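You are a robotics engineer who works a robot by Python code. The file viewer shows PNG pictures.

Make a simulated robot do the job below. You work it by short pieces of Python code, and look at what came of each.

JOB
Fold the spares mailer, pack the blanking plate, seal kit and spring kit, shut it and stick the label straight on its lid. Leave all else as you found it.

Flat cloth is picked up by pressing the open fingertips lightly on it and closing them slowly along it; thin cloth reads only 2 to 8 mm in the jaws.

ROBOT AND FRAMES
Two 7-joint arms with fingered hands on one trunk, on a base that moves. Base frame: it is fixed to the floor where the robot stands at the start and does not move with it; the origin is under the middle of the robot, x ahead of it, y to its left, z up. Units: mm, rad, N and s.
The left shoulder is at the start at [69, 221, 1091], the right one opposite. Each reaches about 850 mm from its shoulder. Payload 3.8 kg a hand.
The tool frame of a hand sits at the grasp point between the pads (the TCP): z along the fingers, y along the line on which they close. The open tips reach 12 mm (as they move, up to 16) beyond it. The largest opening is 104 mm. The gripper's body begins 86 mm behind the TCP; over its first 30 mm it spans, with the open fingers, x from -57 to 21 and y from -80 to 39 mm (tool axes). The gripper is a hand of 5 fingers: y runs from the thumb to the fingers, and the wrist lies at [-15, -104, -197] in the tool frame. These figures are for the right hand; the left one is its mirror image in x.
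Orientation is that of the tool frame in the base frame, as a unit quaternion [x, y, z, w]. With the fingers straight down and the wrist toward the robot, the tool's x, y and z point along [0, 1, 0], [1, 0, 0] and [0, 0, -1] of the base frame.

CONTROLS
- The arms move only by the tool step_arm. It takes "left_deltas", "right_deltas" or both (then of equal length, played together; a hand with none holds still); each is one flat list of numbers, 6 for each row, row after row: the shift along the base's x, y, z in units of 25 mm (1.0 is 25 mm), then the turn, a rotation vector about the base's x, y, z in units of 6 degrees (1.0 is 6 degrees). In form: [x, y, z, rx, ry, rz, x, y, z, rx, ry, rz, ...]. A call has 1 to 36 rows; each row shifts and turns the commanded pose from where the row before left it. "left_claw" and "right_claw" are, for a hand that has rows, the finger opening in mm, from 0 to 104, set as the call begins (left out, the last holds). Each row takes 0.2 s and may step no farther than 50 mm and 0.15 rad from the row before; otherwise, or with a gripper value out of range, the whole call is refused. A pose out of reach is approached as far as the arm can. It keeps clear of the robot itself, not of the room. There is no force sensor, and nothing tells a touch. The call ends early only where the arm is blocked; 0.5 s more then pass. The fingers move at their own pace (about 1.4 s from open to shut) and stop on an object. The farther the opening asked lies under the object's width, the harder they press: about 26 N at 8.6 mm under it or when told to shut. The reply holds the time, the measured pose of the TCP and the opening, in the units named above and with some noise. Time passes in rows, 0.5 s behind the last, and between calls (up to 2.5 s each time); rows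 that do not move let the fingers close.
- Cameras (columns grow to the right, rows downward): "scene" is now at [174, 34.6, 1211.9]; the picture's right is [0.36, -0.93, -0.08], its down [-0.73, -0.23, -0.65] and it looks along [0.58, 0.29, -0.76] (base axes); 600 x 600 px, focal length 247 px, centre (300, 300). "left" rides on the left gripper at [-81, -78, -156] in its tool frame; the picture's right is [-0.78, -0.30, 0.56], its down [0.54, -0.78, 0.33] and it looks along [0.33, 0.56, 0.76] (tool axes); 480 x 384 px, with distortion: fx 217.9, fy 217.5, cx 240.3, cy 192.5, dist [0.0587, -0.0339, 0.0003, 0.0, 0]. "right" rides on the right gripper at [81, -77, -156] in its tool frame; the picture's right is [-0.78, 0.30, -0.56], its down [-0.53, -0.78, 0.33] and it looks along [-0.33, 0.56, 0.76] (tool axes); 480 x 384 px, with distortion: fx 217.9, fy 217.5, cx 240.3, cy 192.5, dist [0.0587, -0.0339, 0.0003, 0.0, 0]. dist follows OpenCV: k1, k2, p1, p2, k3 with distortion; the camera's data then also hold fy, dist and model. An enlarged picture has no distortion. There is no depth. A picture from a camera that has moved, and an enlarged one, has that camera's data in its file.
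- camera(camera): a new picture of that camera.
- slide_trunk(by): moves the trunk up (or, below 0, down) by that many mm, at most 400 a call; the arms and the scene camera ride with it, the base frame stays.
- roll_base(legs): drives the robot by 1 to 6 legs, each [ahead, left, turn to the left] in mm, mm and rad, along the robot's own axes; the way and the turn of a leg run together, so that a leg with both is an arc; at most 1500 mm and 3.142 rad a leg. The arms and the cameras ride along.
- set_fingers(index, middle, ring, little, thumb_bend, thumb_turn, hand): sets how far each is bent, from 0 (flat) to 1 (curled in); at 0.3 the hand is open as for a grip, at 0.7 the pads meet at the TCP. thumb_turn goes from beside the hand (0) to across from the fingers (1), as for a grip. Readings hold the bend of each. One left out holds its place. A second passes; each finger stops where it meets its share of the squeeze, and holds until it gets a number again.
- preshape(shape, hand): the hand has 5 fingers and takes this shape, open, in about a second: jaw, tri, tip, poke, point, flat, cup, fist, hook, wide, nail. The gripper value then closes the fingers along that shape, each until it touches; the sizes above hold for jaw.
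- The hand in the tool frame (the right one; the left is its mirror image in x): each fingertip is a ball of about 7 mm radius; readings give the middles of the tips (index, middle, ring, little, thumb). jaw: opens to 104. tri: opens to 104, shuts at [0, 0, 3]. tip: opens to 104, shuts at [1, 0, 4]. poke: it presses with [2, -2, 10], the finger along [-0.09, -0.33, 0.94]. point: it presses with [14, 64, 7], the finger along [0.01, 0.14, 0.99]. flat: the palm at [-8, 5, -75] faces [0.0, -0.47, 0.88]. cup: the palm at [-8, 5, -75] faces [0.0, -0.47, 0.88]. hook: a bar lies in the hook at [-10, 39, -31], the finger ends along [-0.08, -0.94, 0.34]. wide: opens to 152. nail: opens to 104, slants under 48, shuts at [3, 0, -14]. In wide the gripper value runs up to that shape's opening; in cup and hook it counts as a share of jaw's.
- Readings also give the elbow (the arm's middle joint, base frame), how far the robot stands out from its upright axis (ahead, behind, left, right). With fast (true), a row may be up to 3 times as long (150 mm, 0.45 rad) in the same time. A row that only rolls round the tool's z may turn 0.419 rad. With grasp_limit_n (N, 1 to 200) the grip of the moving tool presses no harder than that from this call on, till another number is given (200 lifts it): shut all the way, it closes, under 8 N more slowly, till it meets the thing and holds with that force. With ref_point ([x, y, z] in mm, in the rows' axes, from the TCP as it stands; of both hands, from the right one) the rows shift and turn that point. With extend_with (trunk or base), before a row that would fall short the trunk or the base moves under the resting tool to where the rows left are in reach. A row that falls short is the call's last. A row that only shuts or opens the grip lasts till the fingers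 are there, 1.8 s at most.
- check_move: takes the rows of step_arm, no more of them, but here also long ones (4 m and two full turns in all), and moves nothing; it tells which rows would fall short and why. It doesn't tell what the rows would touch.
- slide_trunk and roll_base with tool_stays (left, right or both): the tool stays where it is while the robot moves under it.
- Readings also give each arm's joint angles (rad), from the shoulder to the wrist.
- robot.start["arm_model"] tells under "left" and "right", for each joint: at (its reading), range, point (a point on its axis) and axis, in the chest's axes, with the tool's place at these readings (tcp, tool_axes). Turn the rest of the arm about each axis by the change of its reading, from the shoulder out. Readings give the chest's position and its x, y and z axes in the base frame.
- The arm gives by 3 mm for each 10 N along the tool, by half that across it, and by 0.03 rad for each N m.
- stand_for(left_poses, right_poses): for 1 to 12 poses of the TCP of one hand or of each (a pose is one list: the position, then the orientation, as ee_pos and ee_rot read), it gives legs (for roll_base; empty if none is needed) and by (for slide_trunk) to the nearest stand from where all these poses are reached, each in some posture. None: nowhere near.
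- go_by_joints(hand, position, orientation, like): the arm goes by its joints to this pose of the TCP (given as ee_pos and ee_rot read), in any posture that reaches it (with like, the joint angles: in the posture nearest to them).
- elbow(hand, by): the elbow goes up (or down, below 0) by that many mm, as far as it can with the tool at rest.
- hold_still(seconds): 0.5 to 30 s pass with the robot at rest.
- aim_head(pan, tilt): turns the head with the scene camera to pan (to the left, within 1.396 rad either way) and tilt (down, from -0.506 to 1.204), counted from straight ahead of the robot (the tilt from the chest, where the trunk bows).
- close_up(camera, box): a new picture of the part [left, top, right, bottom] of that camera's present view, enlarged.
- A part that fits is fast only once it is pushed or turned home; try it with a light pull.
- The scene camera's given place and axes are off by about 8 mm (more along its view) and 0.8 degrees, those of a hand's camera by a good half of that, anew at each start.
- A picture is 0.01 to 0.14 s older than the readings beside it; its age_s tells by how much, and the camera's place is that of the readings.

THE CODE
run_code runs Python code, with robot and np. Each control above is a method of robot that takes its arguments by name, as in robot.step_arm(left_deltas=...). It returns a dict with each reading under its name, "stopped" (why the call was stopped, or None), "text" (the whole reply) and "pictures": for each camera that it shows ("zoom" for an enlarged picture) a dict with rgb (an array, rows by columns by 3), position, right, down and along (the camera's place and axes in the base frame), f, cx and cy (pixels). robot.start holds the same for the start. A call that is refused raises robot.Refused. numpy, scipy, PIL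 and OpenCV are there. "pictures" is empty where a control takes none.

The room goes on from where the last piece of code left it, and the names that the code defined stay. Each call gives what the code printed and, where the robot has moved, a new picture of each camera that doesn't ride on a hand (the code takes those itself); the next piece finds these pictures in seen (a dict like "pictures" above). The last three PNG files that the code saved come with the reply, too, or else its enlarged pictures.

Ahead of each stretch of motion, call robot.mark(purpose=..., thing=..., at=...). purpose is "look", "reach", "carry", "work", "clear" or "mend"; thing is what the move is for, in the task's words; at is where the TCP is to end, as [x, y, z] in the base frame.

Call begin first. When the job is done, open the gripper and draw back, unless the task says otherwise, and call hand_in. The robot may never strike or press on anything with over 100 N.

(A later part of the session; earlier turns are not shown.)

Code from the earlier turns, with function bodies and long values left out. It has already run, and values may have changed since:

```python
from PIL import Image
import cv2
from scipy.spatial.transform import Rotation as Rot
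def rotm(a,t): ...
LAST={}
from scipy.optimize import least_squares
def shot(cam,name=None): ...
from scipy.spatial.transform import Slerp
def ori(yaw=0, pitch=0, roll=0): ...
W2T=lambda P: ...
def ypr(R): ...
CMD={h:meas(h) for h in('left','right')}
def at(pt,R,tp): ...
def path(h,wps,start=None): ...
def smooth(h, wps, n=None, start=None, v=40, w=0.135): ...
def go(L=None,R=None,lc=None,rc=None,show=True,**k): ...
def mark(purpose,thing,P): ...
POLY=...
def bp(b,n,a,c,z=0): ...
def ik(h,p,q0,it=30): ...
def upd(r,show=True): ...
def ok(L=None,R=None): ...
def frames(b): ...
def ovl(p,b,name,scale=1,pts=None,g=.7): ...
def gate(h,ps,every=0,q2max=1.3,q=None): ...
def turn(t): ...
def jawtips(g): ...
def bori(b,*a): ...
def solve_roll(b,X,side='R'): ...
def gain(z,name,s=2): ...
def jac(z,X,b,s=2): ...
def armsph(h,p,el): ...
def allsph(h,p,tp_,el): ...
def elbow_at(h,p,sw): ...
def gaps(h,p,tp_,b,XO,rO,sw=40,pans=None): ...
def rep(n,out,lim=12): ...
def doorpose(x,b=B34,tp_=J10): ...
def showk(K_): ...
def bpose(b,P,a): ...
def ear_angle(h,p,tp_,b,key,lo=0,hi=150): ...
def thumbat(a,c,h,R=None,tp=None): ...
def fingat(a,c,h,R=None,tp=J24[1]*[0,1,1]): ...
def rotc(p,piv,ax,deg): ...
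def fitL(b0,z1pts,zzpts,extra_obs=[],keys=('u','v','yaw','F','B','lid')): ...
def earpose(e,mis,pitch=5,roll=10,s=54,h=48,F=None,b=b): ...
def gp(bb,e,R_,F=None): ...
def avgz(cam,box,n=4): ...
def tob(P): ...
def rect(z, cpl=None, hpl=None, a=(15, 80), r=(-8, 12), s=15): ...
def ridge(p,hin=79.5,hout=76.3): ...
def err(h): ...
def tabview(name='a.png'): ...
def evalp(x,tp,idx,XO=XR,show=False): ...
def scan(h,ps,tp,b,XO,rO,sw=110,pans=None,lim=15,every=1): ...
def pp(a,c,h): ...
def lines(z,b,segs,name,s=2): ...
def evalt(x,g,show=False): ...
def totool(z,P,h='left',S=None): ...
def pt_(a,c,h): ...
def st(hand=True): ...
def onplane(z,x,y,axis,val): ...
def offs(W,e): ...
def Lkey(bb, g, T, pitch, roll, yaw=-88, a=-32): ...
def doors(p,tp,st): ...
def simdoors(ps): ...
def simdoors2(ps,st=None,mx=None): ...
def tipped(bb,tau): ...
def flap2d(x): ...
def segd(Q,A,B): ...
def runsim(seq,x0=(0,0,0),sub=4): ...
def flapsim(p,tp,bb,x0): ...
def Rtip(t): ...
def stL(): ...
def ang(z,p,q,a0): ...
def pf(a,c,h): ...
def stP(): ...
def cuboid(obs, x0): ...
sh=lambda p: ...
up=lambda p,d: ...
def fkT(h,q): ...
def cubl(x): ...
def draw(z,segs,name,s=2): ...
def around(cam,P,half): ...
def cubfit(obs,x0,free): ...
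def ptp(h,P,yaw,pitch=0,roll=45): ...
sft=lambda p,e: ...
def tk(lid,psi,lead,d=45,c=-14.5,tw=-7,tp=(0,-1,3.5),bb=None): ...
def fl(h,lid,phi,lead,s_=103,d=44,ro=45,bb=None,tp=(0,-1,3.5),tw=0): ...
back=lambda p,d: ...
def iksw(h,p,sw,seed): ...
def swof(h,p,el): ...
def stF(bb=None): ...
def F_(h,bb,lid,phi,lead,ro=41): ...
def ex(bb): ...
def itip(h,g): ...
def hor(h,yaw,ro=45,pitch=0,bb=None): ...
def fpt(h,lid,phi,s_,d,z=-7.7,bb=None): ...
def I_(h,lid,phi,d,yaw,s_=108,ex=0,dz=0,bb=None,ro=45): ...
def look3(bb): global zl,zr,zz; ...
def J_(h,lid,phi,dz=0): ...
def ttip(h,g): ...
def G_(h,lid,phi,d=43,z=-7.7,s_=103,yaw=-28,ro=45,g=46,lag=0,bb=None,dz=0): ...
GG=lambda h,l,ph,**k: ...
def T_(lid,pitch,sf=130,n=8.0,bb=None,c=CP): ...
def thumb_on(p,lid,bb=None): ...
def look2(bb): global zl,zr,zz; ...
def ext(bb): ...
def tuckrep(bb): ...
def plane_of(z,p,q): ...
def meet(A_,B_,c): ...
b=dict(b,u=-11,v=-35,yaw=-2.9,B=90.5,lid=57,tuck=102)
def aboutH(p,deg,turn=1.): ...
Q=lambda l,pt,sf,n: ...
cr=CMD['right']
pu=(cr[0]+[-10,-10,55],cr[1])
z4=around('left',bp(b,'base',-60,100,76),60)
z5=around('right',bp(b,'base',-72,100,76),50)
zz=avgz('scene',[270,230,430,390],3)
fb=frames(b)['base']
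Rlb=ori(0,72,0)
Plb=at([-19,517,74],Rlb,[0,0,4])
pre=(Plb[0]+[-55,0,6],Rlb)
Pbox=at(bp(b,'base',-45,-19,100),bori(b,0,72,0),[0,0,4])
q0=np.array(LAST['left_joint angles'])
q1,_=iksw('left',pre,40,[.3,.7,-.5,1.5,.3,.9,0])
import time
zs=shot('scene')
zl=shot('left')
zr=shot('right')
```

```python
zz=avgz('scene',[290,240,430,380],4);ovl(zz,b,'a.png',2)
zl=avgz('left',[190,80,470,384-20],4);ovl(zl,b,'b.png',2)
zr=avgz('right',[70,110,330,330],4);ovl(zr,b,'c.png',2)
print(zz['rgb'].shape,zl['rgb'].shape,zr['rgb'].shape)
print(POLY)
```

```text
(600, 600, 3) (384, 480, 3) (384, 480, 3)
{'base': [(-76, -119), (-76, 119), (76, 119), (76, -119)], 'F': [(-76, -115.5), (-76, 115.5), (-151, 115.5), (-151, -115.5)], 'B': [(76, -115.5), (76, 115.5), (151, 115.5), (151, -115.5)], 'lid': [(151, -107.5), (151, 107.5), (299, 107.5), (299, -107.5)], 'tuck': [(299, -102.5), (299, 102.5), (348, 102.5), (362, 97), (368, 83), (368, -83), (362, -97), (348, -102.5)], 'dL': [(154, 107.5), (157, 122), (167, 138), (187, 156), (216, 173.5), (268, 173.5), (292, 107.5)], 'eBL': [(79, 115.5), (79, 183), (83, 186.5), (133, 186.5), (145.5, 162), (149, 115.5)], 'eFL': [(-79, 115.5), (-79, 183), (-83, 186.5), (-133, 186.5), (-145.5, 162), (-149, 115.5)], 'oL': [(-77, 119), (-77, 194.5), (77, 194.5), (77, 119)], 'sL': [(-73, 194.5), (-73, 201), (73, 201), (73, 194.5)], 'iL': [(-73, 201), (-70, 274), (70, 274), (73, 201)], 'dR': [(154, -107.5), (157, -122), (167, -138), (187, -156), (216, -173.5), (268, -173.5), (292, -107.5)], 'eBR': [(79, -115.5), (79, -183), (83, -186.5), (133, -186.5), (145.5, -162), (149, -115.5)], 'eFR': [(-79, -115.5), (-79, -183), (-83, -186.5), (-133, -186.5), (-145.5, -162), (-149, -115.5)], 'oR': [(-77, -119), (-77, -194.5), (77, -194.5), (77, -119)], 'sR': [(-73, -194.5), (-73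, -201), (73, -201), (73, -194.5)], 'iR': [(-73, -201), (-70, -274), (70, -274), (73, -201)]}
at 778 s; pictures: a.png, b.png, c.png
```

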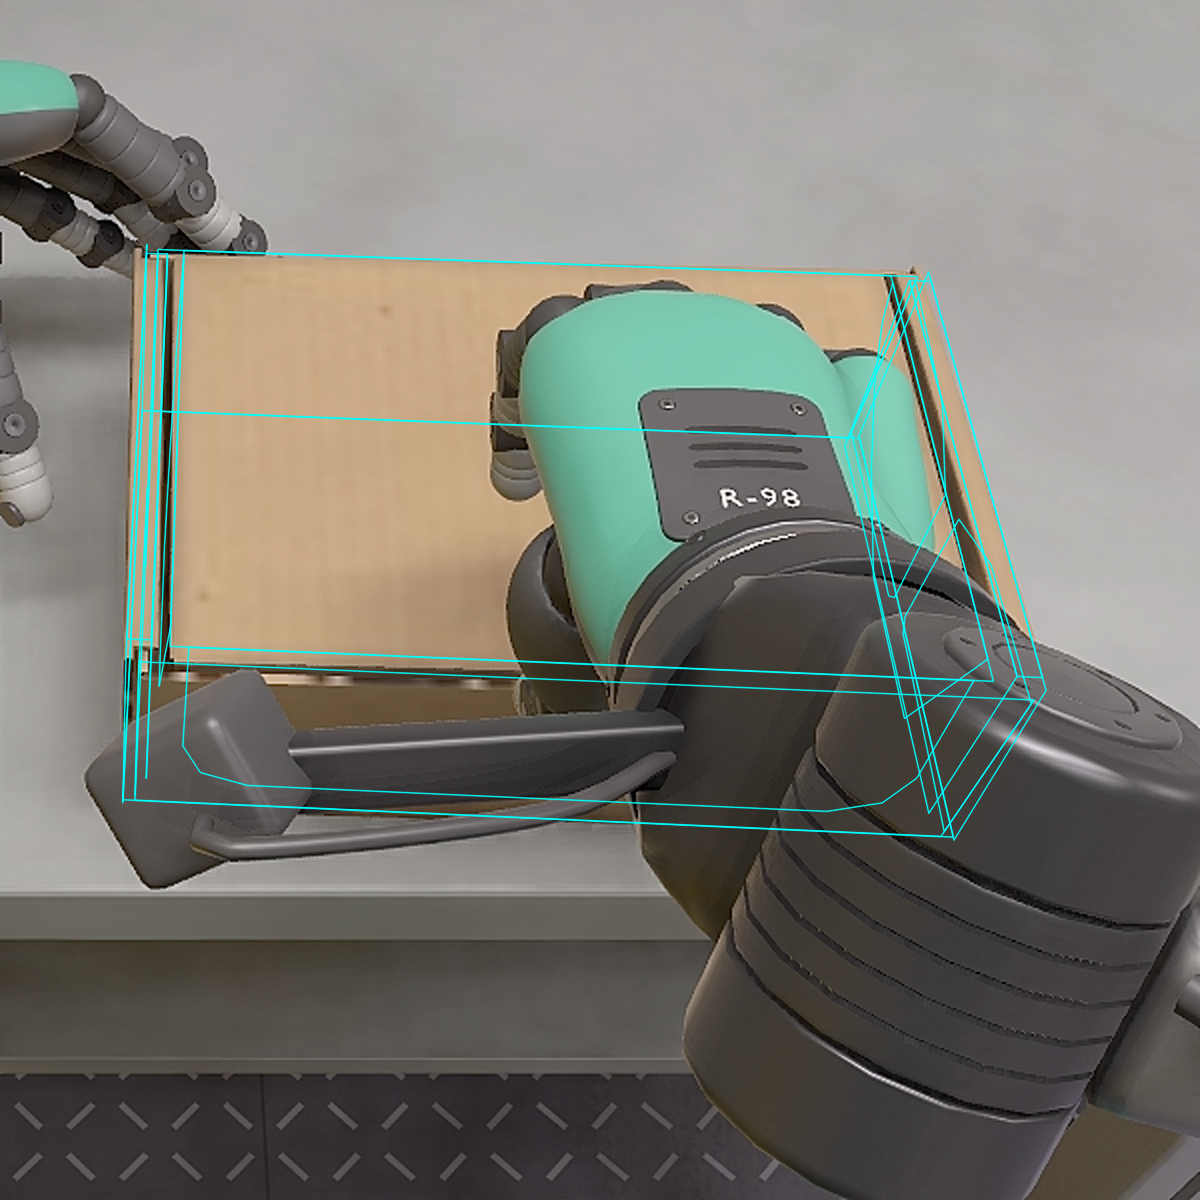

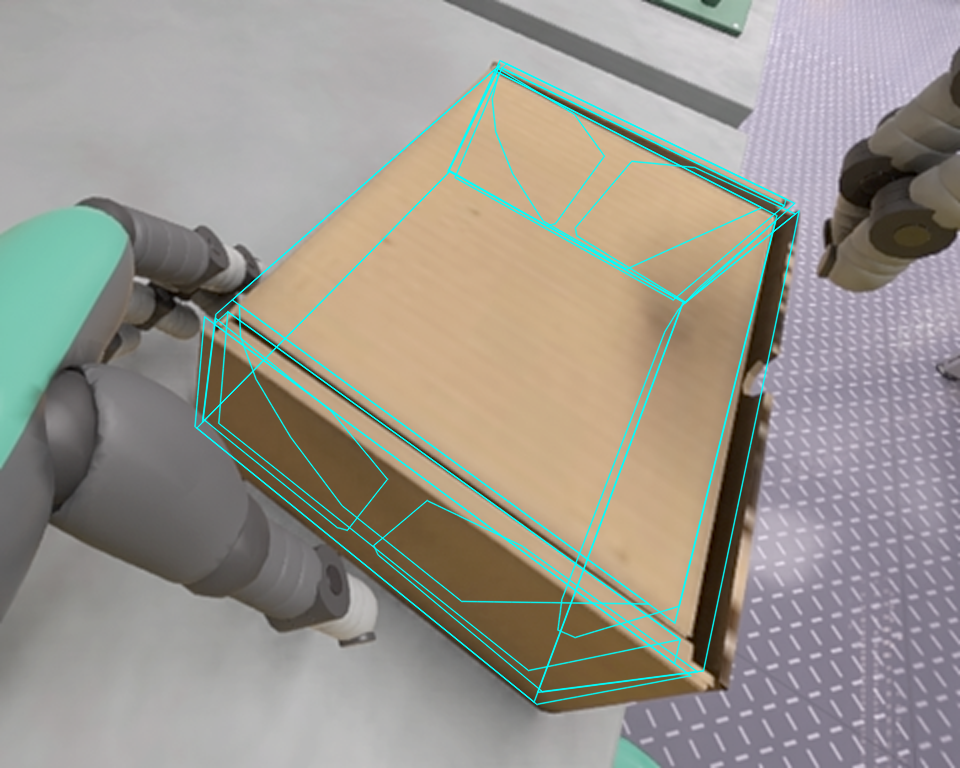

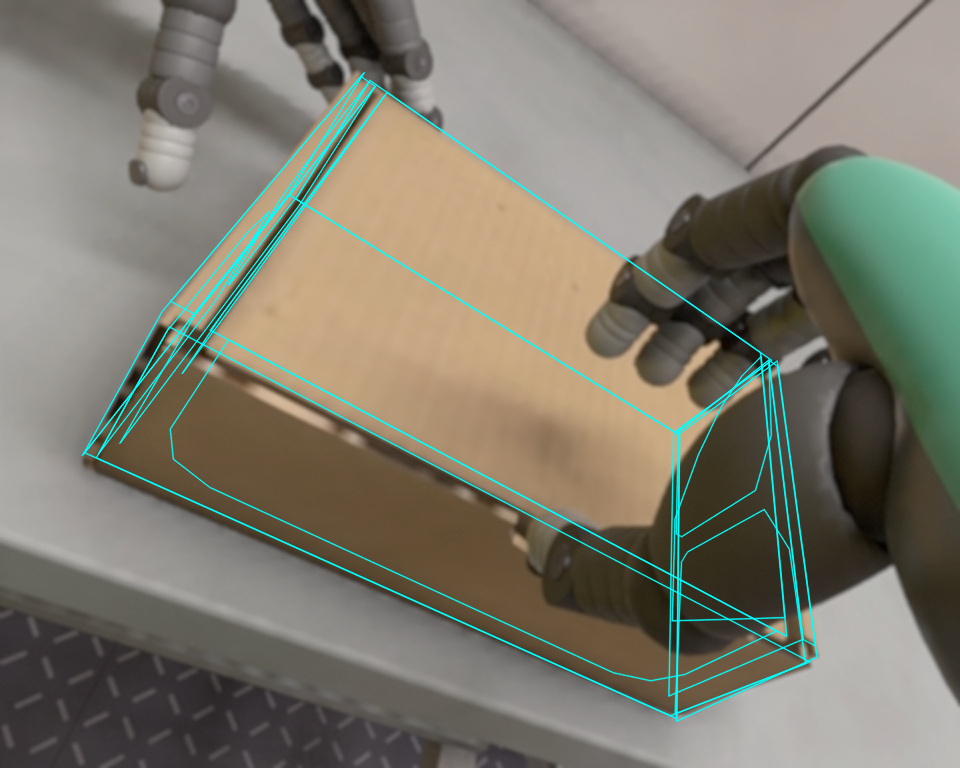

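```python
from scipy.interpolate import PchipInterpolator
Rlb=ori(0,72,0);Plb=np.array([-19,517,74.]);pre=(np.array([-80,517,81.]),Rlb)
q0=np.array(LAST['left_joint angles']);print(q0.round(2),W2T(LAST['left_elbow']).round())
def boxdist(X,c,h,yaw=0):
    R=rotm([0,0,1],np.radians(yaw));Y=np.abs((X-c)@R)-h;return np.linalg.norm(np.maximum(Y,0),axis=1)+np.minimum(Y.max(1),0)
def clr(h,p,q,tp):
    el=fkT(h,q)[1];n,X,r=allsph(h,p,tp,el);out={}
    obs={'table':(np.array([250,250,-40.]),np.array([363,640,40.]),0),'box':(np.array([b['u'],b['v'],38.]),np.array([80,121,39.]),b['yaw']),
         'disp':(np.array([52,517,37.]),np.array([62,60,38.]),0),'label':(np.array([28,517,74.]),np.array([60,39,2.]),0),'sheet':(np.array([190,560,170.]),np.array([60,230,170.]),0)}
    for k,(c_,hh,y) in obs.items():
        d=boxdist(X,c_,hh,y)-r;i=d.argmin();out[k]=(int(round(d[i])),n[i])
    return out
def wristpath(h,q0,wps,wj,n):
    # wps: TCP waypoints [(s,P)], wj: wrist joints [(s,q567)]
    fP=PchipInterpolator([w[0] for w in wps],np.array([w[1] for w in wps],float));fq=PchipInterpolator([w[0] for w in wj],np.array([w[1] for w in wj],float))
    q=np.array(q0,float);out=[];qs=[]
    for s in np.arange(1,n+1)/n:
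        q[4:]=fq(s);P=fP(s)
        for _ in range(30):
            e=P-fkT(h,q)[0][0]
            if np.linalg.norm(e)<.05:break
            J=np.array([(fkT(h,q+np.eye(7)[i]*1e-4)[0][0]-fkT(h,q)[0][0])/1e-4 for i in range(4)]).T
            q[:4]+=J.T@np.linalg.solve(J@J.T+100*np.eye(3),e)
        out.append(fkT(h,q)[0]);qs.append(q.copy())
    return out,qs
P0,R0l=CMD['left']
a1=[(P0+[6,25,8],R0l),(P0+[6,75,55],R0l)]
ps1=smooth('left',a1,n=4)
q1,_=gate('left',ps1)
qpre,_=iksw('left',pre,45,[-.48,.58,.16,1.60,.47,.74,.17]);print(qpre.round(2))
ps2,qs=wristpath('left',q1,[(0,ps1[-1][0]),(.2,(10,230,160)),(.5,(-70,370,170)),(.8,(-110,490,120)),(1,pre[0])],[(0,q1[4:]),(1,qpre[4:])],16)
for p,q in zip(ps2,qs): print(p[0].round(),ypr(p[1]).round(),(q*100).round(),fkT('left',q)[1].round(),clr('left',p,q,jawtips(60)))
```

```text
[ 0.92  0.28 -0.91  0.87  1.75 -1.03 -0.32] [-256.  374.  247.]
left end q [  95.   46.  -85.  100.  181. -116.  -28.] bad []
[-0.48  0.58  0.16  1.61  0.46  0.74  0.17]
[ 33. 177. 130.] [-39.   6. -34.] [  91.   63.  -86.  130.  172. -104.  -25.] [-289.  468.  269.] {'table': (111, 'ringtip'), 'box': (80, 'indextip'), 'disp': (177, 'arm'), 'label': (185, 'arm'), 'sheet': (64, 'wrist')}
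[ 23. 200. 148.] [-40.  11. -24.] [ 87.  78. -86. 153. 164. -92. -22.] [-315.  505.  280.] {'table': (131, 'thumbtip'), 'box': (110, 'indextip'), 'disp': (196, 'wrist'), 'label': (201, 'arm'), 'sheet': (74, 'palm')}
[ 12. 225. 159.] [-40.  15. -15.] [ 82.  93. -86. 172. 155. -80. -20.] [-343.  536.  294.] {'table': (140, 'thumbtip'), 'box': (137, 'indextip'), 'disp': (200, 'palm'), 'label': (211, 'wrist'), 'sheet': (78, 'palm')}
[ -1. 252. 163.] [-41.  17.  -7.] [ 78. 108. -87. 187. 147. -68. -17.] [-372.  562.  312.] {'table': (142, 'thumbtip'), 'box': (160, 'indextip'), 'disp': (189, 'thumb'), 'label': (206, 'thumb'), 'sheet': (85, 'little')}
[-19. 281. 166.] [-43.  19.   0.] [ 73. 124. -88. 200. 139. -57. -14.] [-403.  584.  338.] {'table': (144, 'thumbtip'), 'box': (186, 'indextip'), 'disp': (166, 'thumbtip'), 'label': (181, 'thumb'), 'sheet': (95, 'little')}
[-38. 311. 168.] [-45.  19.   7.] [ 69. 140. -89. 211. 130. -45. -11.] [-434.  599.  370.] {'table': (146, 'thumbtip'), 'box': (212, 'indextip'), 'disp': (146, 'thumbtip'), 'label': (157, 'thumbtip'), 'sheet': (112, 'little')}
[-56. 342. 170.] [-47.  19.  14.] [ 65. 155. -92. 218. 122. -33.  -8.] [-461.  607.  404.] {'table': (147, 'thumbtip'), 'box': (238, 'indextip'), 'disp': (131, 'thumbtip'), 'label': (136, 'thumbtip'), 'sheet': (133, 'little')}
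[-70. 370. 170.] [-49.  19.  19.] [ 62. 168. -95. 223. 113. -21.  -6.] [-483.  608.  433.] {'table': (148, 'thumbtip'), 'box': (263, 'index'), 'disp': (123, 'thumbtip'), 'label': (121, 'thumbtip'), 'sheet': (149, 'little')}
[-81. 398. 166.] [-50.  18.  23.] [ 59. 179. -99. 224. 105.  -9.  -3.] [-498.  606.  457.] {'table': (145, 'thumbtip'), 'box': (285, 'index'), 'disp': (118, 'thumbtip'), 'label': (109, 'thumbtip'), 'sheet': (163, 'littletip')}
[-93. 428. 157.] [-51.  18.  26.] [  55.  186. -103.  222.   97.    3.    0.] [-508.  602.  475.] {'table': (136, 'thumbtip'), 'box': (307, 'index'), 'disp': (111, 'middletip'), 'label': (101, 'thumbtip'), 'sheet': (175, 'littletip')}
[-102.  455.  144.] [-53.  17.  27.] [  51.  190. -108.  217.   88.   15.    3.] [-511.  600.  484.] {'table': (123, 'thumbtip'), 'box': (328, 'index'), 'disp': (97, 'middletip'), 'label': (92, 'middletip'), 'sheet': (185, 'littletip')}
[-108.  477.  130.] [-55.  18.  29.] [  48.  190. -112.  209.   80.   27.    6.] [-510.  600.  485.] {'table': (110, 'thumbtip'), 'box': (345, 'index'), 'disp': (89, 'middletip'), 'label': (77, 'middletip'), 'sheet': (193, 'littletip')}
[-110.  492.  118.] [-58.  19.  30.] [  45.  187. -114.  201.   71.   39.    8.] [-505.  602.  478.] {'table': (97, 'thumbtip'), 'box': (357, 'index'), 'disp': (84, 'middletip'), 'label': (68, 'middletip'), 'sheet': (196, 'ringtip')}
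[-105.  504.  106.] [-61.  21.  32.] [  43.  182. -115.  190.   63.   50.   11.] [-498.  605.  462.] {'table': (83, 'thumbtip'), 'box': (367, 'index'), 'disp': (76, 'middletip'), 'label': (58, 'middletip'), 'sheet': (193, 'ringtip')}
[-95. 513.  94.] [-65.  24.  34.] [  42.  173. -115.  176.   55.   62.   14.] [-488.  608.  439.] {'table': (69, 'thumbtip'), 'box': (374, 'index'), 'disp': (63, 'middletip'), 'label': (45, 'middletip'), 'sheet': (185, 'ringtip')}
[-80. 517.  81.] [-70.  27.  36.] [  42.  162. -114.  161.   46.   74.   17.] [-476.  608.  409.] {'table': (55, 'thumbtip'), 'box': (379, 'index'), 'disp': (48, 'middletip'), 'label': (29, 'middletip'), 'sheet': (173, 'ringtip')}
at 778 s; pictures: none, as the robot has not moved
```

```python
def simq(h,ps,q):
    qs=[];es=[]
    for p in ps:
        q,e,el=ik(h,p,q);qs.append(q);es.append(e)
    return np.array(qs),np.array(es)
def cand(x):
    w=[(P0+[6,25,8],R0l),(P0+[6,75,55],R0l@np.eye(3)),(np.array(x[0:3]),ori(*x[3:6])),(np.array(x[6:9]),ori(*x[9:12])),(np.array([-105,505,105.]),ori(*x[12:15])),pre]
    return smooth('left',w,n=20)
x0=np.array([10,240,150,-5,15,-35, -50,400,150,20,40,-28, 10,62,-12.])
ps=cand(x0);qs,es=simq('left',ps,q0)
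for p,q,e in zip(ps,qs,es): print(p[0].round(),ypr(p[1]).round(),(q*100).round(),round(e,3),fkT('left',q)[1].round(),{k:v[0] for k,v in clr('left',p,q,jawtips(60)).items()})
```

```text
[ 41. 112.  65.] [-38.  -0. -45.] [  94.   33.  -88.   86.  178. -108.  -35.] 0.0 [-259.  387.  254.] {'table': 38, 'box': -6, 'disp': 153, 'label': 170, 'sheet': 38}
[ 41. 138.  91.] [-38.  -0. -45.] [  94.   41.  -86.   95.  179. -113.  -30.] 0.0 [-263.  410.  260.] {'table': 64, 'box': 25, 'disp': 151, 'label': 165, 'sheet': 31}
[ 41. 159. 110.] [-37.   0. -45.] [  94.   48.  -85.  104.  180. -114.  -26.] 0.0 [-269.  430.  264.] {'table': 84, 'box': 54, 'disp': 153, 'label': 165, 'sheet': 35}
[ 39. 175. 122.] [-31.   2. -42.] [  87.   60.  -83.  124.  176. -102.  -14.] 0.0 [-291.  462.  261.] {'table': 97, 'box': 76, 'disp': 156, 'label': 166, 'sheet': 59}
[ 35. 189. 131.] [-26.   5. -40.] [ 81.  71. -82. 142. 169. -89.  -1.] 0.0 [-313.  490.  263.] {'table': 110, 'box': 95, 'disp': 161, 'label': 169, 'sheet': 62}
[ 29. 201. 140.] [-20.   7. -39.] [ 76.  82. -82. 158. 160. -76.  13.] 0.0 [-335.  513.  268.] {'table': 120, 'box': 113, 'disp': 167, 'label': 174, 'sheet': 62}
[ 22. 213. 146.] [-15.  10. -37.] [ 71.  92. -83. 172. 146. -64.  32.] 0.0 [-356.  534.  277.] {'table': 129, 'box': 130, 'disp': 170, 'label': 179, 'sheet': 64}
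[ 15. 227. 149.] [ -9.  13. -36.] [ 65. 101. -83. 184. 125. -53.  56.] 0.0 [-376.  551.  286.] {'table': 131, 'box': 147, 'disp': 168, 'label': 179, 'sheet': 66}
[  8. 245. 150.] [ -4.  16. -34.] [ 56. 108. -78. 194.  96. -46.  83.] 0.0 [-397.  564.  292.] {'table': 130, 'box': 163, 'disp': 160, 'label': 173, 'sheet': 70}
[  0. 268. 150.] [  0.  20. -33.] [ 39. 114. -66. 203.  65. -43. 108.] 0.0 [-422.  573.  294.] {'table': 128, 'box': 180, 'disp': 150, 'label': 161, 'sheet': 78}
[ -9. 294. 150.] [  4.  24. -31.] [ 16. 116. -47. 210.  35. -42. 130.] 0.0 [-451.  578.  292.] {'table': 125, 'box': 202, 'disp': 135, 'label': 148, 'sheet': 89}
[-20. 324. 150.] [  9.  29. -30.] [-11. 115. -24. 215.   8. -42. 147.] 0.0 [-483.  578.  286.] {'table': 122, 'box': 228, 'disp': 113, 'label': 128, 'sheet': 105}
[-31. 354. 150.] [ 13.  33. -29.] [-35. 106.  -3. 219. -13. -41. 154.] 0.0 [-519.  570.  272.] {'table': 120, 'box': 254, 'disp': 96, 'label': 107, 'sheet': 121}
[-43. 384. 150.] [ 17.  37. -28.] [-50.  91.  11. 221. -29. -38. 155.] 0.0 [-557.  549.  250.] {'table': 118, 'box': 281, 'disp': 89, 'label': 93, 'sheet': 135}
[-56. 413. 149.] [ 19.  43. -27.] [-58.  75.  21. 221. -45. -28. 153.] 0.0 [-591.  519.  229.] {'table': 114, 'box': 304, 'disp': 86, 'label': 87, 'sheet': 150}
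[-75. 446. 140.] [ 18.  49. -23.] [-63.  55.  32. 215. -61.  -5. 150.] 0.0 [-622.  475.  207.] {'table': 102, 'box': 323, 'disp': 88, 'label': 76, 'sheet': 171}
[-93. 478. 125.] [ 15.  54. -19.] [-59.  32.  43. 205. -72.  22. 141.] 0.0 [-632.  418.  179.] {'table': 85, 'box': 345, 'disp': 89, 'label': 75, 'sheet': 192}
[-104.  501.  109.] [ 12.  60. -14.] [-51.  15.  53. 193. -75.  46. 127.] 0.0 [-620.  374.  158.] {'table': 68, 'box': 361, 'disp': 89, 'label': 73, 'sheet': 205}
[-100.  512.   96.] [ 7. 66. -8.] [-39.   6.  59. 179. -73.  65. 111.] 0.0 [-592.  349.  142.] {'table': 52, 'box': 362, 'disp': 81, 'label': 64, 'sheet': 204}
[-80. 517.  81.] [ 0. 72.  0.] [-25.   2.  63. 161. -70.  81.  94.] 0.0 [-552.  339.  130.] {'table': 36, 'box': 355, 'disp': 60, 'label': 44, 'sheet': 187}
at 778 s; pictures: none, as the robot has not moved
```

```python
from scipy.optimize import minimize
def cand(x,n=18):
    w=[(P0+[8,30,10],R0l),(P0+[4,80,62],ori(*x[15:18])),(np.array(x[0:3]),ori(*x[3:6])),(np.array(x[6:9]),ori(*x[9:12])),(np.array([-105,508,100.]),ori(*x[12:15])),pre]
    pts=[CMD['left']]+w;t=np.array([0,1.5,3.5,8,12.5,16.2,18])
    f=PchipInterpolator(t,np.array([p[0] for p in pts]));s=Slerp(t,Rot.from_matrix([p[1] for p in pts]))
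    return [(f(k),s(k).as_matrix()) for k in np.arange(1,n+1)/n*18]
x0=np.r_[x0[:15],-34,2,-43]
def resid(x):
    ps=cand(x);qs,es=simq('left',ps,q0);dq=np.diff(np.r_[[q0],qs],axis=0)
    r=[dq.ravel()*3,(qs[-1]-qpre)*1.0,es*50,(x-x0)*.002]
    pp=[CMD['left']]+ps
    r.append([np.linalg.norm(Rot.from_matrix(b_[1]@a_[1].T).as_rotvec())*3 for a_,b_ in zip(pp,pp[1:])])
    r.append([np.linalg.norm(b_[0]-a_[0])/100 for a_,b_ in zip(pp,pp[1:])])
    r.append([max(0,130-x[2])/10,max(0,130-x[8])/10,max(0,x[0]-20)/10,max(0,x[6]+30)/10])
    return np.concatenate([np.ravel(a) for a in r])
t_=time.time();s_=least_squares(resid,x0,diff_step=None,x_scale=10,max_nfev=15,jac=lambda x:np.array([(resid(x+np.eye(18)[i]*.5)-resid(x-np.eye(18)[i]*.5)) for i in range(18)]).T);print(time.time()-t_,s_.x.round())
ps=cand(s_.x);qs,es=simq('left',ps,q0)
for p,q,e in zip(ps,qs,es): print(p[0].round(),ypr(p[1]).round(),(q*100).round(),round(e,3),fkT('left',q)[1].round(),{k:v[0] for k,v in clr('left',p,q,jawtips(60)).items()})
```

```text
26.854856491088867 [ 21. 238. 143. -15.  35. -29. -28. 388. 133.  -5.  49. -21.  10.  68. -15. -31.  11. -40.]
[ 42. 100.  59.] [-38.  -0. -45.] [  94.   29.  -89.   82.  178. -107.  -36.] 0.0 [-256.  377.  253.] {'table': 32, 'box': -13, 'disp': 159, 'label': 176, 'sheet': 43}
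[ 42. 123.  73.] [-36.   3. -44.] [  89.   40.  -86.   98.  177. -103.  -32.] 0.0 [-270.  407.  249.] {'table': 49, 'box': 7, 'disp': 148, 'label': 162, 'sheet': 45}
[ 40. 149. 105.] [-33.   9. -41.] [ 82.  56. -82. 124. 176. -92. -25.] 0.0 [-296.  451.  246.] {'table': 86, 'box': 47, 'disp': 146, 'label': 157, 'sheet': 69}
[ 37. 171. 121.] [-29.  14. -39.] [ 74.  67. -77. 141. 174. -80. -23.] 0.0 [-321.  480.  244.] {'table': 102, 'box': 77, 'disp': 143, 'label': 153, 'sheet': 75}
[ 34. 187. 130.] [-25.  19. -36.] [ 65.  76. -74. 155. 170. -66. -20.] 0.0 [-344.  502.  245.] {'table': 108, 'box': 99, 'disp': 143, 'label': 150, 'sheet': 70}
[ 30. 202. 137.] [-22.  24. -33.] [ 57.  84. -71. 167. 164. -51. -18.] 0.0 [-367.  520.  248.] {'table': 112, 'box': 118, 'disp': 144, 'label': 148, 'sheet': 70}
[ 26. 218. 141.] [-19.  29. -31.] [ 48.  92. -69. 176. 158. -36. -15.] 0.0 [-389.  535.  252.] {'table': 113, 'box': 137, 'disp': 145, 'label': 146, 'sheet': 69}
[ 21. 238. 143.] [-15.  35. -29.] [ 38.  98. -65. 184. 151. -19. -13.] 0.0 [-411.  548.  258.] {'table': 112, 'box': 157, 'disp': 140, 'label': 143, 'sheet': 68}
[ 13. 265. 142.] [-13.  38. -27.] [ 29. 106. -61. 188. 146.  -8. -10.] 0.0 [-430.  561.  269.] {'table': 110, 'box': 181, 'disp': 130, 'label': 136, 'sheet': 69}
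[  4. 298. 140.] [-11.  41. -25.] [ 23. 118. -64. 191. 143.  10.  -4.] 0.0 [-444.  579.  297.] {'table': 106, 'box': 211, 'disp': 119, 'label': 121, 'sheet': 78}
[ -8. 335. 138.] [ -9.  44. -23.] [ 14. 130. -64. 193. 142.  27.  -1.] 0.0 [-458.  591.  323.] {'table': 102, 'box': 245, 'disp': 111, 'label': 109, 'sheet': 92}
[-21. 371. 134.] [ -6.  47. -21.] [  4. 139. -63. 193. 144.  45.  -1.] 0.0 [-468.  600.  348.] {'table': 98, 'box': 279, 'disp': 89, 'label': 99, 'sheet': 108}
[-37. 406. 130.] [ -3.  51. -19.] [ -7. 147. -64. 193. 148.  66.  -6.] 0.0 [-473.  604.  368.] {'table': 92, 'box': 311, 'disp': 67, 'label': 73, 'sheet': 128}
[-64. 446. 122.] [  0.  56. -18.] [-17. 154. -68. 191. 152.  92.  -9.] 0.0 [-476.  606.  384.] {'table': 82, 'box': 346, 'disp': 68, 'label': 55, 'sheet': 158}
[-90. 483. 112.] [  4.  61. -16.] [-24. 154. -73. 186. 152. 114. -12.] 0.0 [-479.  606.  382.] {'table': 70, 'box': 369, 'disp': 80, 'label': 66, 'sheet': 189}
[-104.  506.  102.] [  9.  66. -15.] [-26. 146. -75. 178. 151. 128. -16.] 0.0 [-487.  603.  360.] {'table': 59, 'box': 375, 'disp': 88, 'label': 71, 'sheet': 208}
[-100.  514.   92.] [ 6. 70. -9.] [-24. 137. -75. 171. 148. 129. -22.] 0.0 [-493.  597.  335.] {'table': 48, 'box': 369, 'disp': 81, 'label': 63, 'sheet': 205}
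[-80. 517.  81.] [-0. 72.  0.] [-17. 125. -73. 161. 141. 125. -27.] 0.0 [-494.  586.  303.] {'table': 36, 'box': 355, 'disp': 60, 'label': 44, 'sheet': 187}
at 778 s; pictures: none, as the robot has not moved
```

```python
psL=cand(s_.x)
# first rows with the real finger places
tpw=np.array(LAST['left_fingertips'])*[-1,1,1]
qs,es=simq('left',psL,q0)
print([clr('left',p,q,tpw)['box'] for p,q in zip([CMD['left']]+psL[:4],np.r_[[q0],qs[:4]])])
wR=(np.array([-10,-215,165.]),ori(75,5,0))
psR=smooth('right',[(np.array([-80,-80,160.]),ori(15,18,0)),wR],n=18)
qR,_=gate('right',psR,3,1.8)
print(len(psL),len(psR));ok(psL,psR)
# later poses for the right hand
for P,a in [((25,-52,85),(87,0,0)),((-50,-52,85),(87,0,0)),((25,-52,85),(60,0,0)),((25,-52,85),(87,-15,0))]:
    pp=path('right',[(P,ori(*a))],start=wR);print(P,a);gate('right',pp,99,1.9,qR)
```

```text
[(-2, 'indextip'), (4, 'indextip'), (5, 'indextip'), (44, 'indextip'), (75, 'indextip')]
   0 [  57.   96. -104.  242.   -1. -136.  126.] elbow [-386. -352.  261.] wd [277.]
   3 [ 61. 129. -92. 241.  36. -92. 108.] elbow [-422. -401.  339.] wd [280.]
   6 [ 70. 143. -94. 227.  82. -61.  61.] elbow [-440. -413.  376.] wd [318.]
   9 [ 79. 144. -96. 207. 149. -58. -17.] elbow [-439. -413.  382.] wd [370.]
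   12 [ 84. 135. -92. 183. 187. -81. -72.] elbow [-418. -407.  368.] wd [426.]
   15 [  92.  120.  -89.  157.  196. -112. -102.] elbow [-383. -391.  349.] wd [481.]
   17 [ 100.  108.  -90.  139.  195. -131. -118.] elbow [-354. -374.  341.] wd [515.]
right end q [ 100.  108.  -90.  139.  195. -131. -118.] bad []
18 18
check 18 rows: every row is in reach
left fingertips at the last pose, as now bent (base frame): [[443.0, 427.0, 985.0], [438.0, 444.0, 985.0], [430.0, 459.0, 985.0], [408.0, 467.0, 987.0], [406.0, 421.0, 876.0]]
right fingertips at the last pose, as now bent (base frame): [[717.0, -216.0, 1013.0], [734.0, -214.0, 1013.0], [750.0, -213.0, 1017.0], [765.0, -211.0, 1029.0], [727.0, -272.0, 1009.0]]
(25, -52, 85) (87, 0, 0)
   0 [ 101.  101.  -94.  139.  189. -130. -116.] elbow [-338. -361.  331.] wd [515.]
   4 [ 108.   64. -108.  120.  171. -125. -116.] elbow [-271. -280.  301.] wd [545.]
right end q [ 108.   64. -108.  120.  171. -125. -116.] bad []
(-50, -52, 85) (87, 0, 0)
   0 [  98.  106.  -93.  146.  191. -127. -114.] elbow [-351. -370.  334.] wd [501.]
   4 [  96.   86. -108.  161.  169. -116.  -99.] elbow [-319. -332.  300.] wd [473.]
right end q [  96.   86. -108.  161.  169. -116.  -99.] bad []
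(25, -52, 85) (60, 0, 0)
   0 [  99.  104.  -94.  144.  188. -122. -106.] elbow [-347. -368.  333.] wd [505.]
   4 [ 102.   79. -112.  148.  148.  -97.  -54.] elbow [-299. -315.  302.] wd [498.]
right end q [ 102.   79. -112.  148.  148.  -97.  -54.] bad []
(25, -52, 85) (87, -15, 0)
   0 [ 104.  100.  -96.  140.  184. -131. -112.] elbow [-335. -360.  334.] wd [512.]
   4 [ 118.   56. -120.  122.  150. -134.  -97.] elbow [-252. -260.  316.] wd [543.]
right end q [ 118.   56. -120.  122.  150. -134.  -97.] bad []
at 778 s; pictures: scene
```

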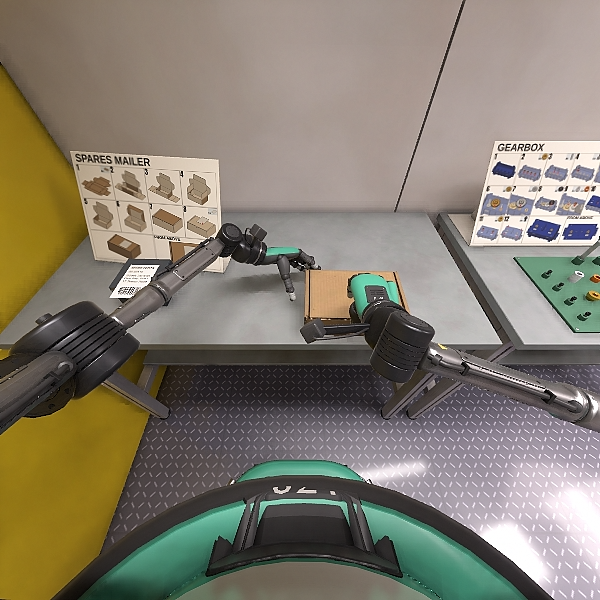

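```python
mark('clear','spares mailer',psL[3][0])
go(psL[:4],psR[:4],show=False)
upd(robot.preshape(shape='tri',hand='left'),False);print(np.round(LAST['left_fingertips']),LAST['left_grip_width'])
mark('reach','label',Plb)
ok(psL[4:15],psR[4:15])
go(psL[4:15],smooth('right',[psR[8],wR],n=11),lc=36)
print(np.round(LAST['left_fingertips'],1))
zl1=avgz('left',[60,40,420,328],3);gain(zl1,'b.png',2)
zs1=avgz('scene',[50,140,250,340],4);gain(zs1,'a.png',2)
```

```text
[[ -8.  56.   3.]
 [ 10.  59.   3.]
 [ 26.  -8. -49.]
 [ 37.  -9. -55.]
 [  0. -59.   2.]] 98.0
check 11 rows: every row is in reach
left fingertips at the last pose, as now bent (base frame): [[453.0, 394.0, 1013.0], [452.0, 411.0, 1012.0], [372.0, 410.0, 976.0], [364.0, 420.0, 976.0], [399.0, 379.0, 910.0]]
right fingertips at the last pose, as now bent (base frame): [[702.0, -203.0, 1014.0], [719.0, -206.0, 1014.0], [735.0, -208.0, 1018.0], [750.0, -210.0, 1031.0], [699.0, -260.0, 1007.0]]
t 783.4 stopped None
  left [-89.46 481.88 113.2 ] [  4.88  61.2  -16.41] err [ 0.34 -0.71  0.83] grip 35.5 elbow [-489.  610.  376.] q [-75 151 -20 187 150 111 -12]
  right [ -11.15 -215.22  163.4 ] [74.76  4.92 -0.39] err [-1.15 -0.22 -1.6 ] grip 41.4 elbow [-356. -373.  340.] q [ 100  109  -91  140  195 -130 -117]
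[[ -8.3  24.6   4.2]
 [  9.7  25.3   4.2]
 [ 25.7  -6.3 -56.5]
 [ 36.8  -8.  -62.1]
 [ -0.1 -26.5   3.5]]
at 783 s; pictures: scene, b.png, a.png
```

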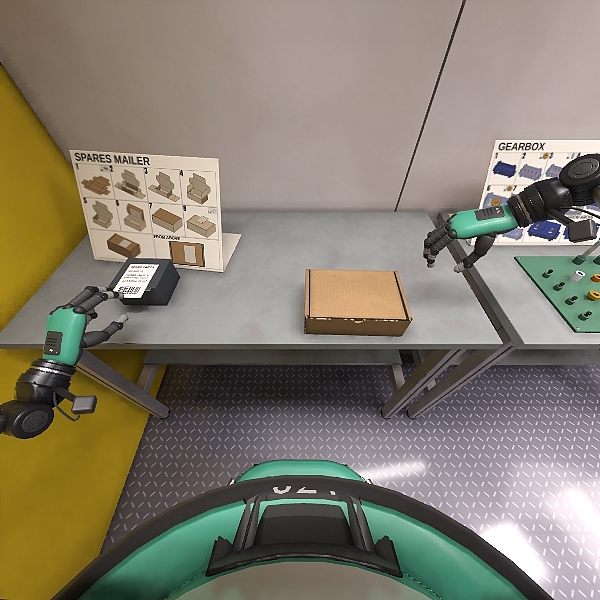

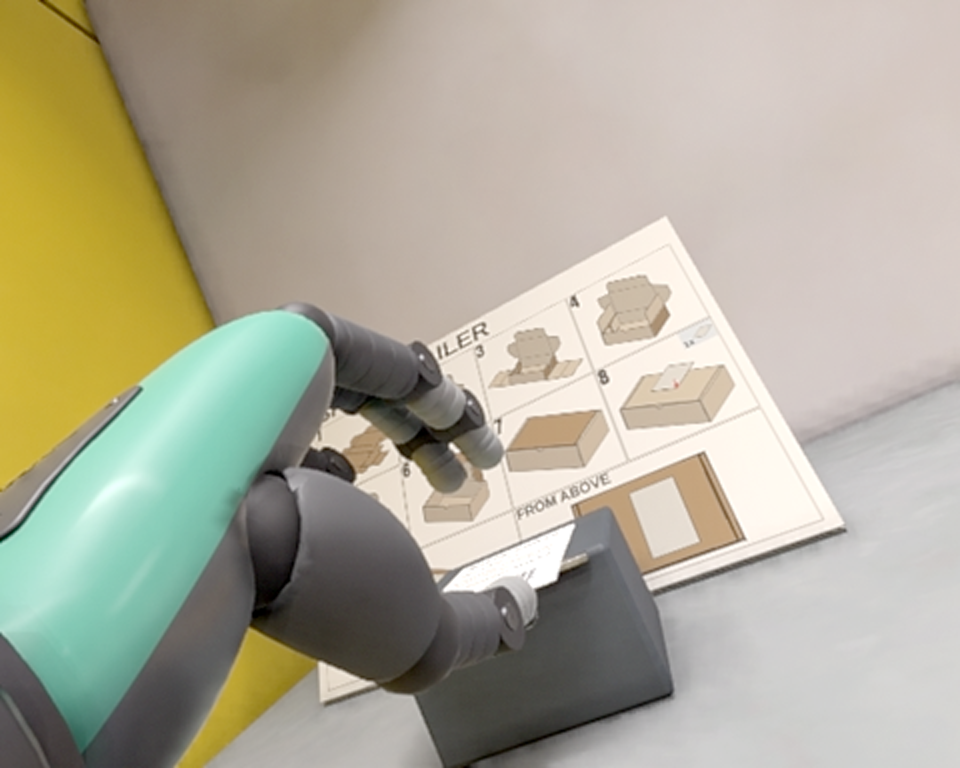

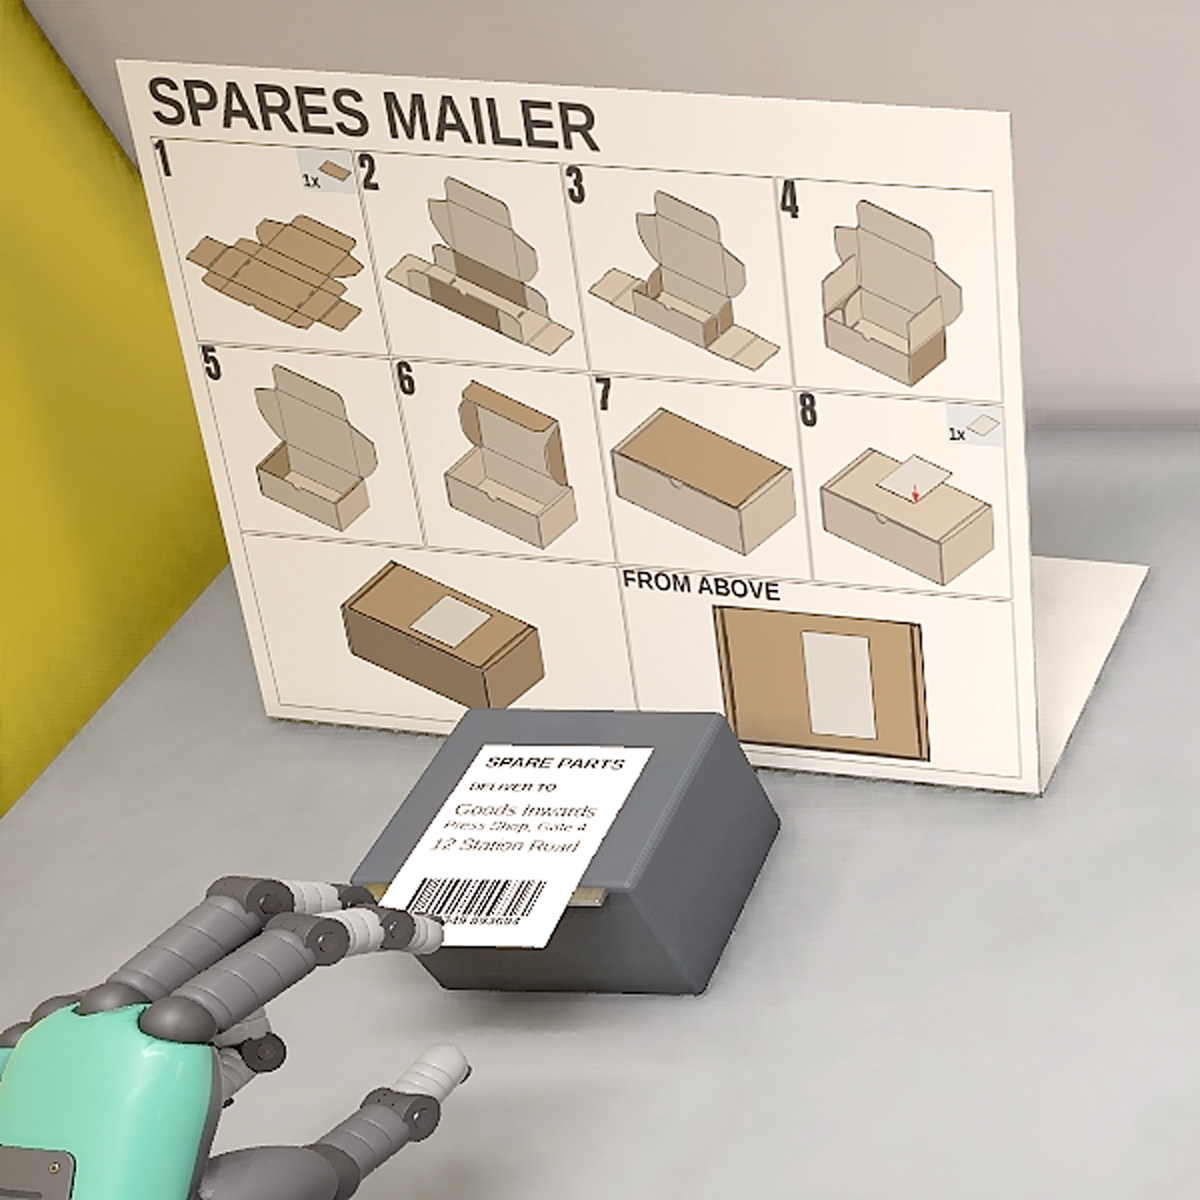

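```python
zl1=avgz('left',[205,215,325,311],5);Image.fromarray(cv2.resize(zl1['rgb'],None,fx=2,fy=2,interpolation=cv2.INTER_CUBIC)).save('b.png')
zs1=avgz('scene',[100,245,190,335],5);Image.fromarray(cv2.resize(zs1['rgb'],None,fx=2,fy=2,interpolation=cv2.INTER_CUBIC)).save('a.png')
zb=avgz('scene',[290,235,430,375],5);gain(zb,'c.png',2)
```

```text
at 783 s; pictures: b.png, a.png, c.png
```

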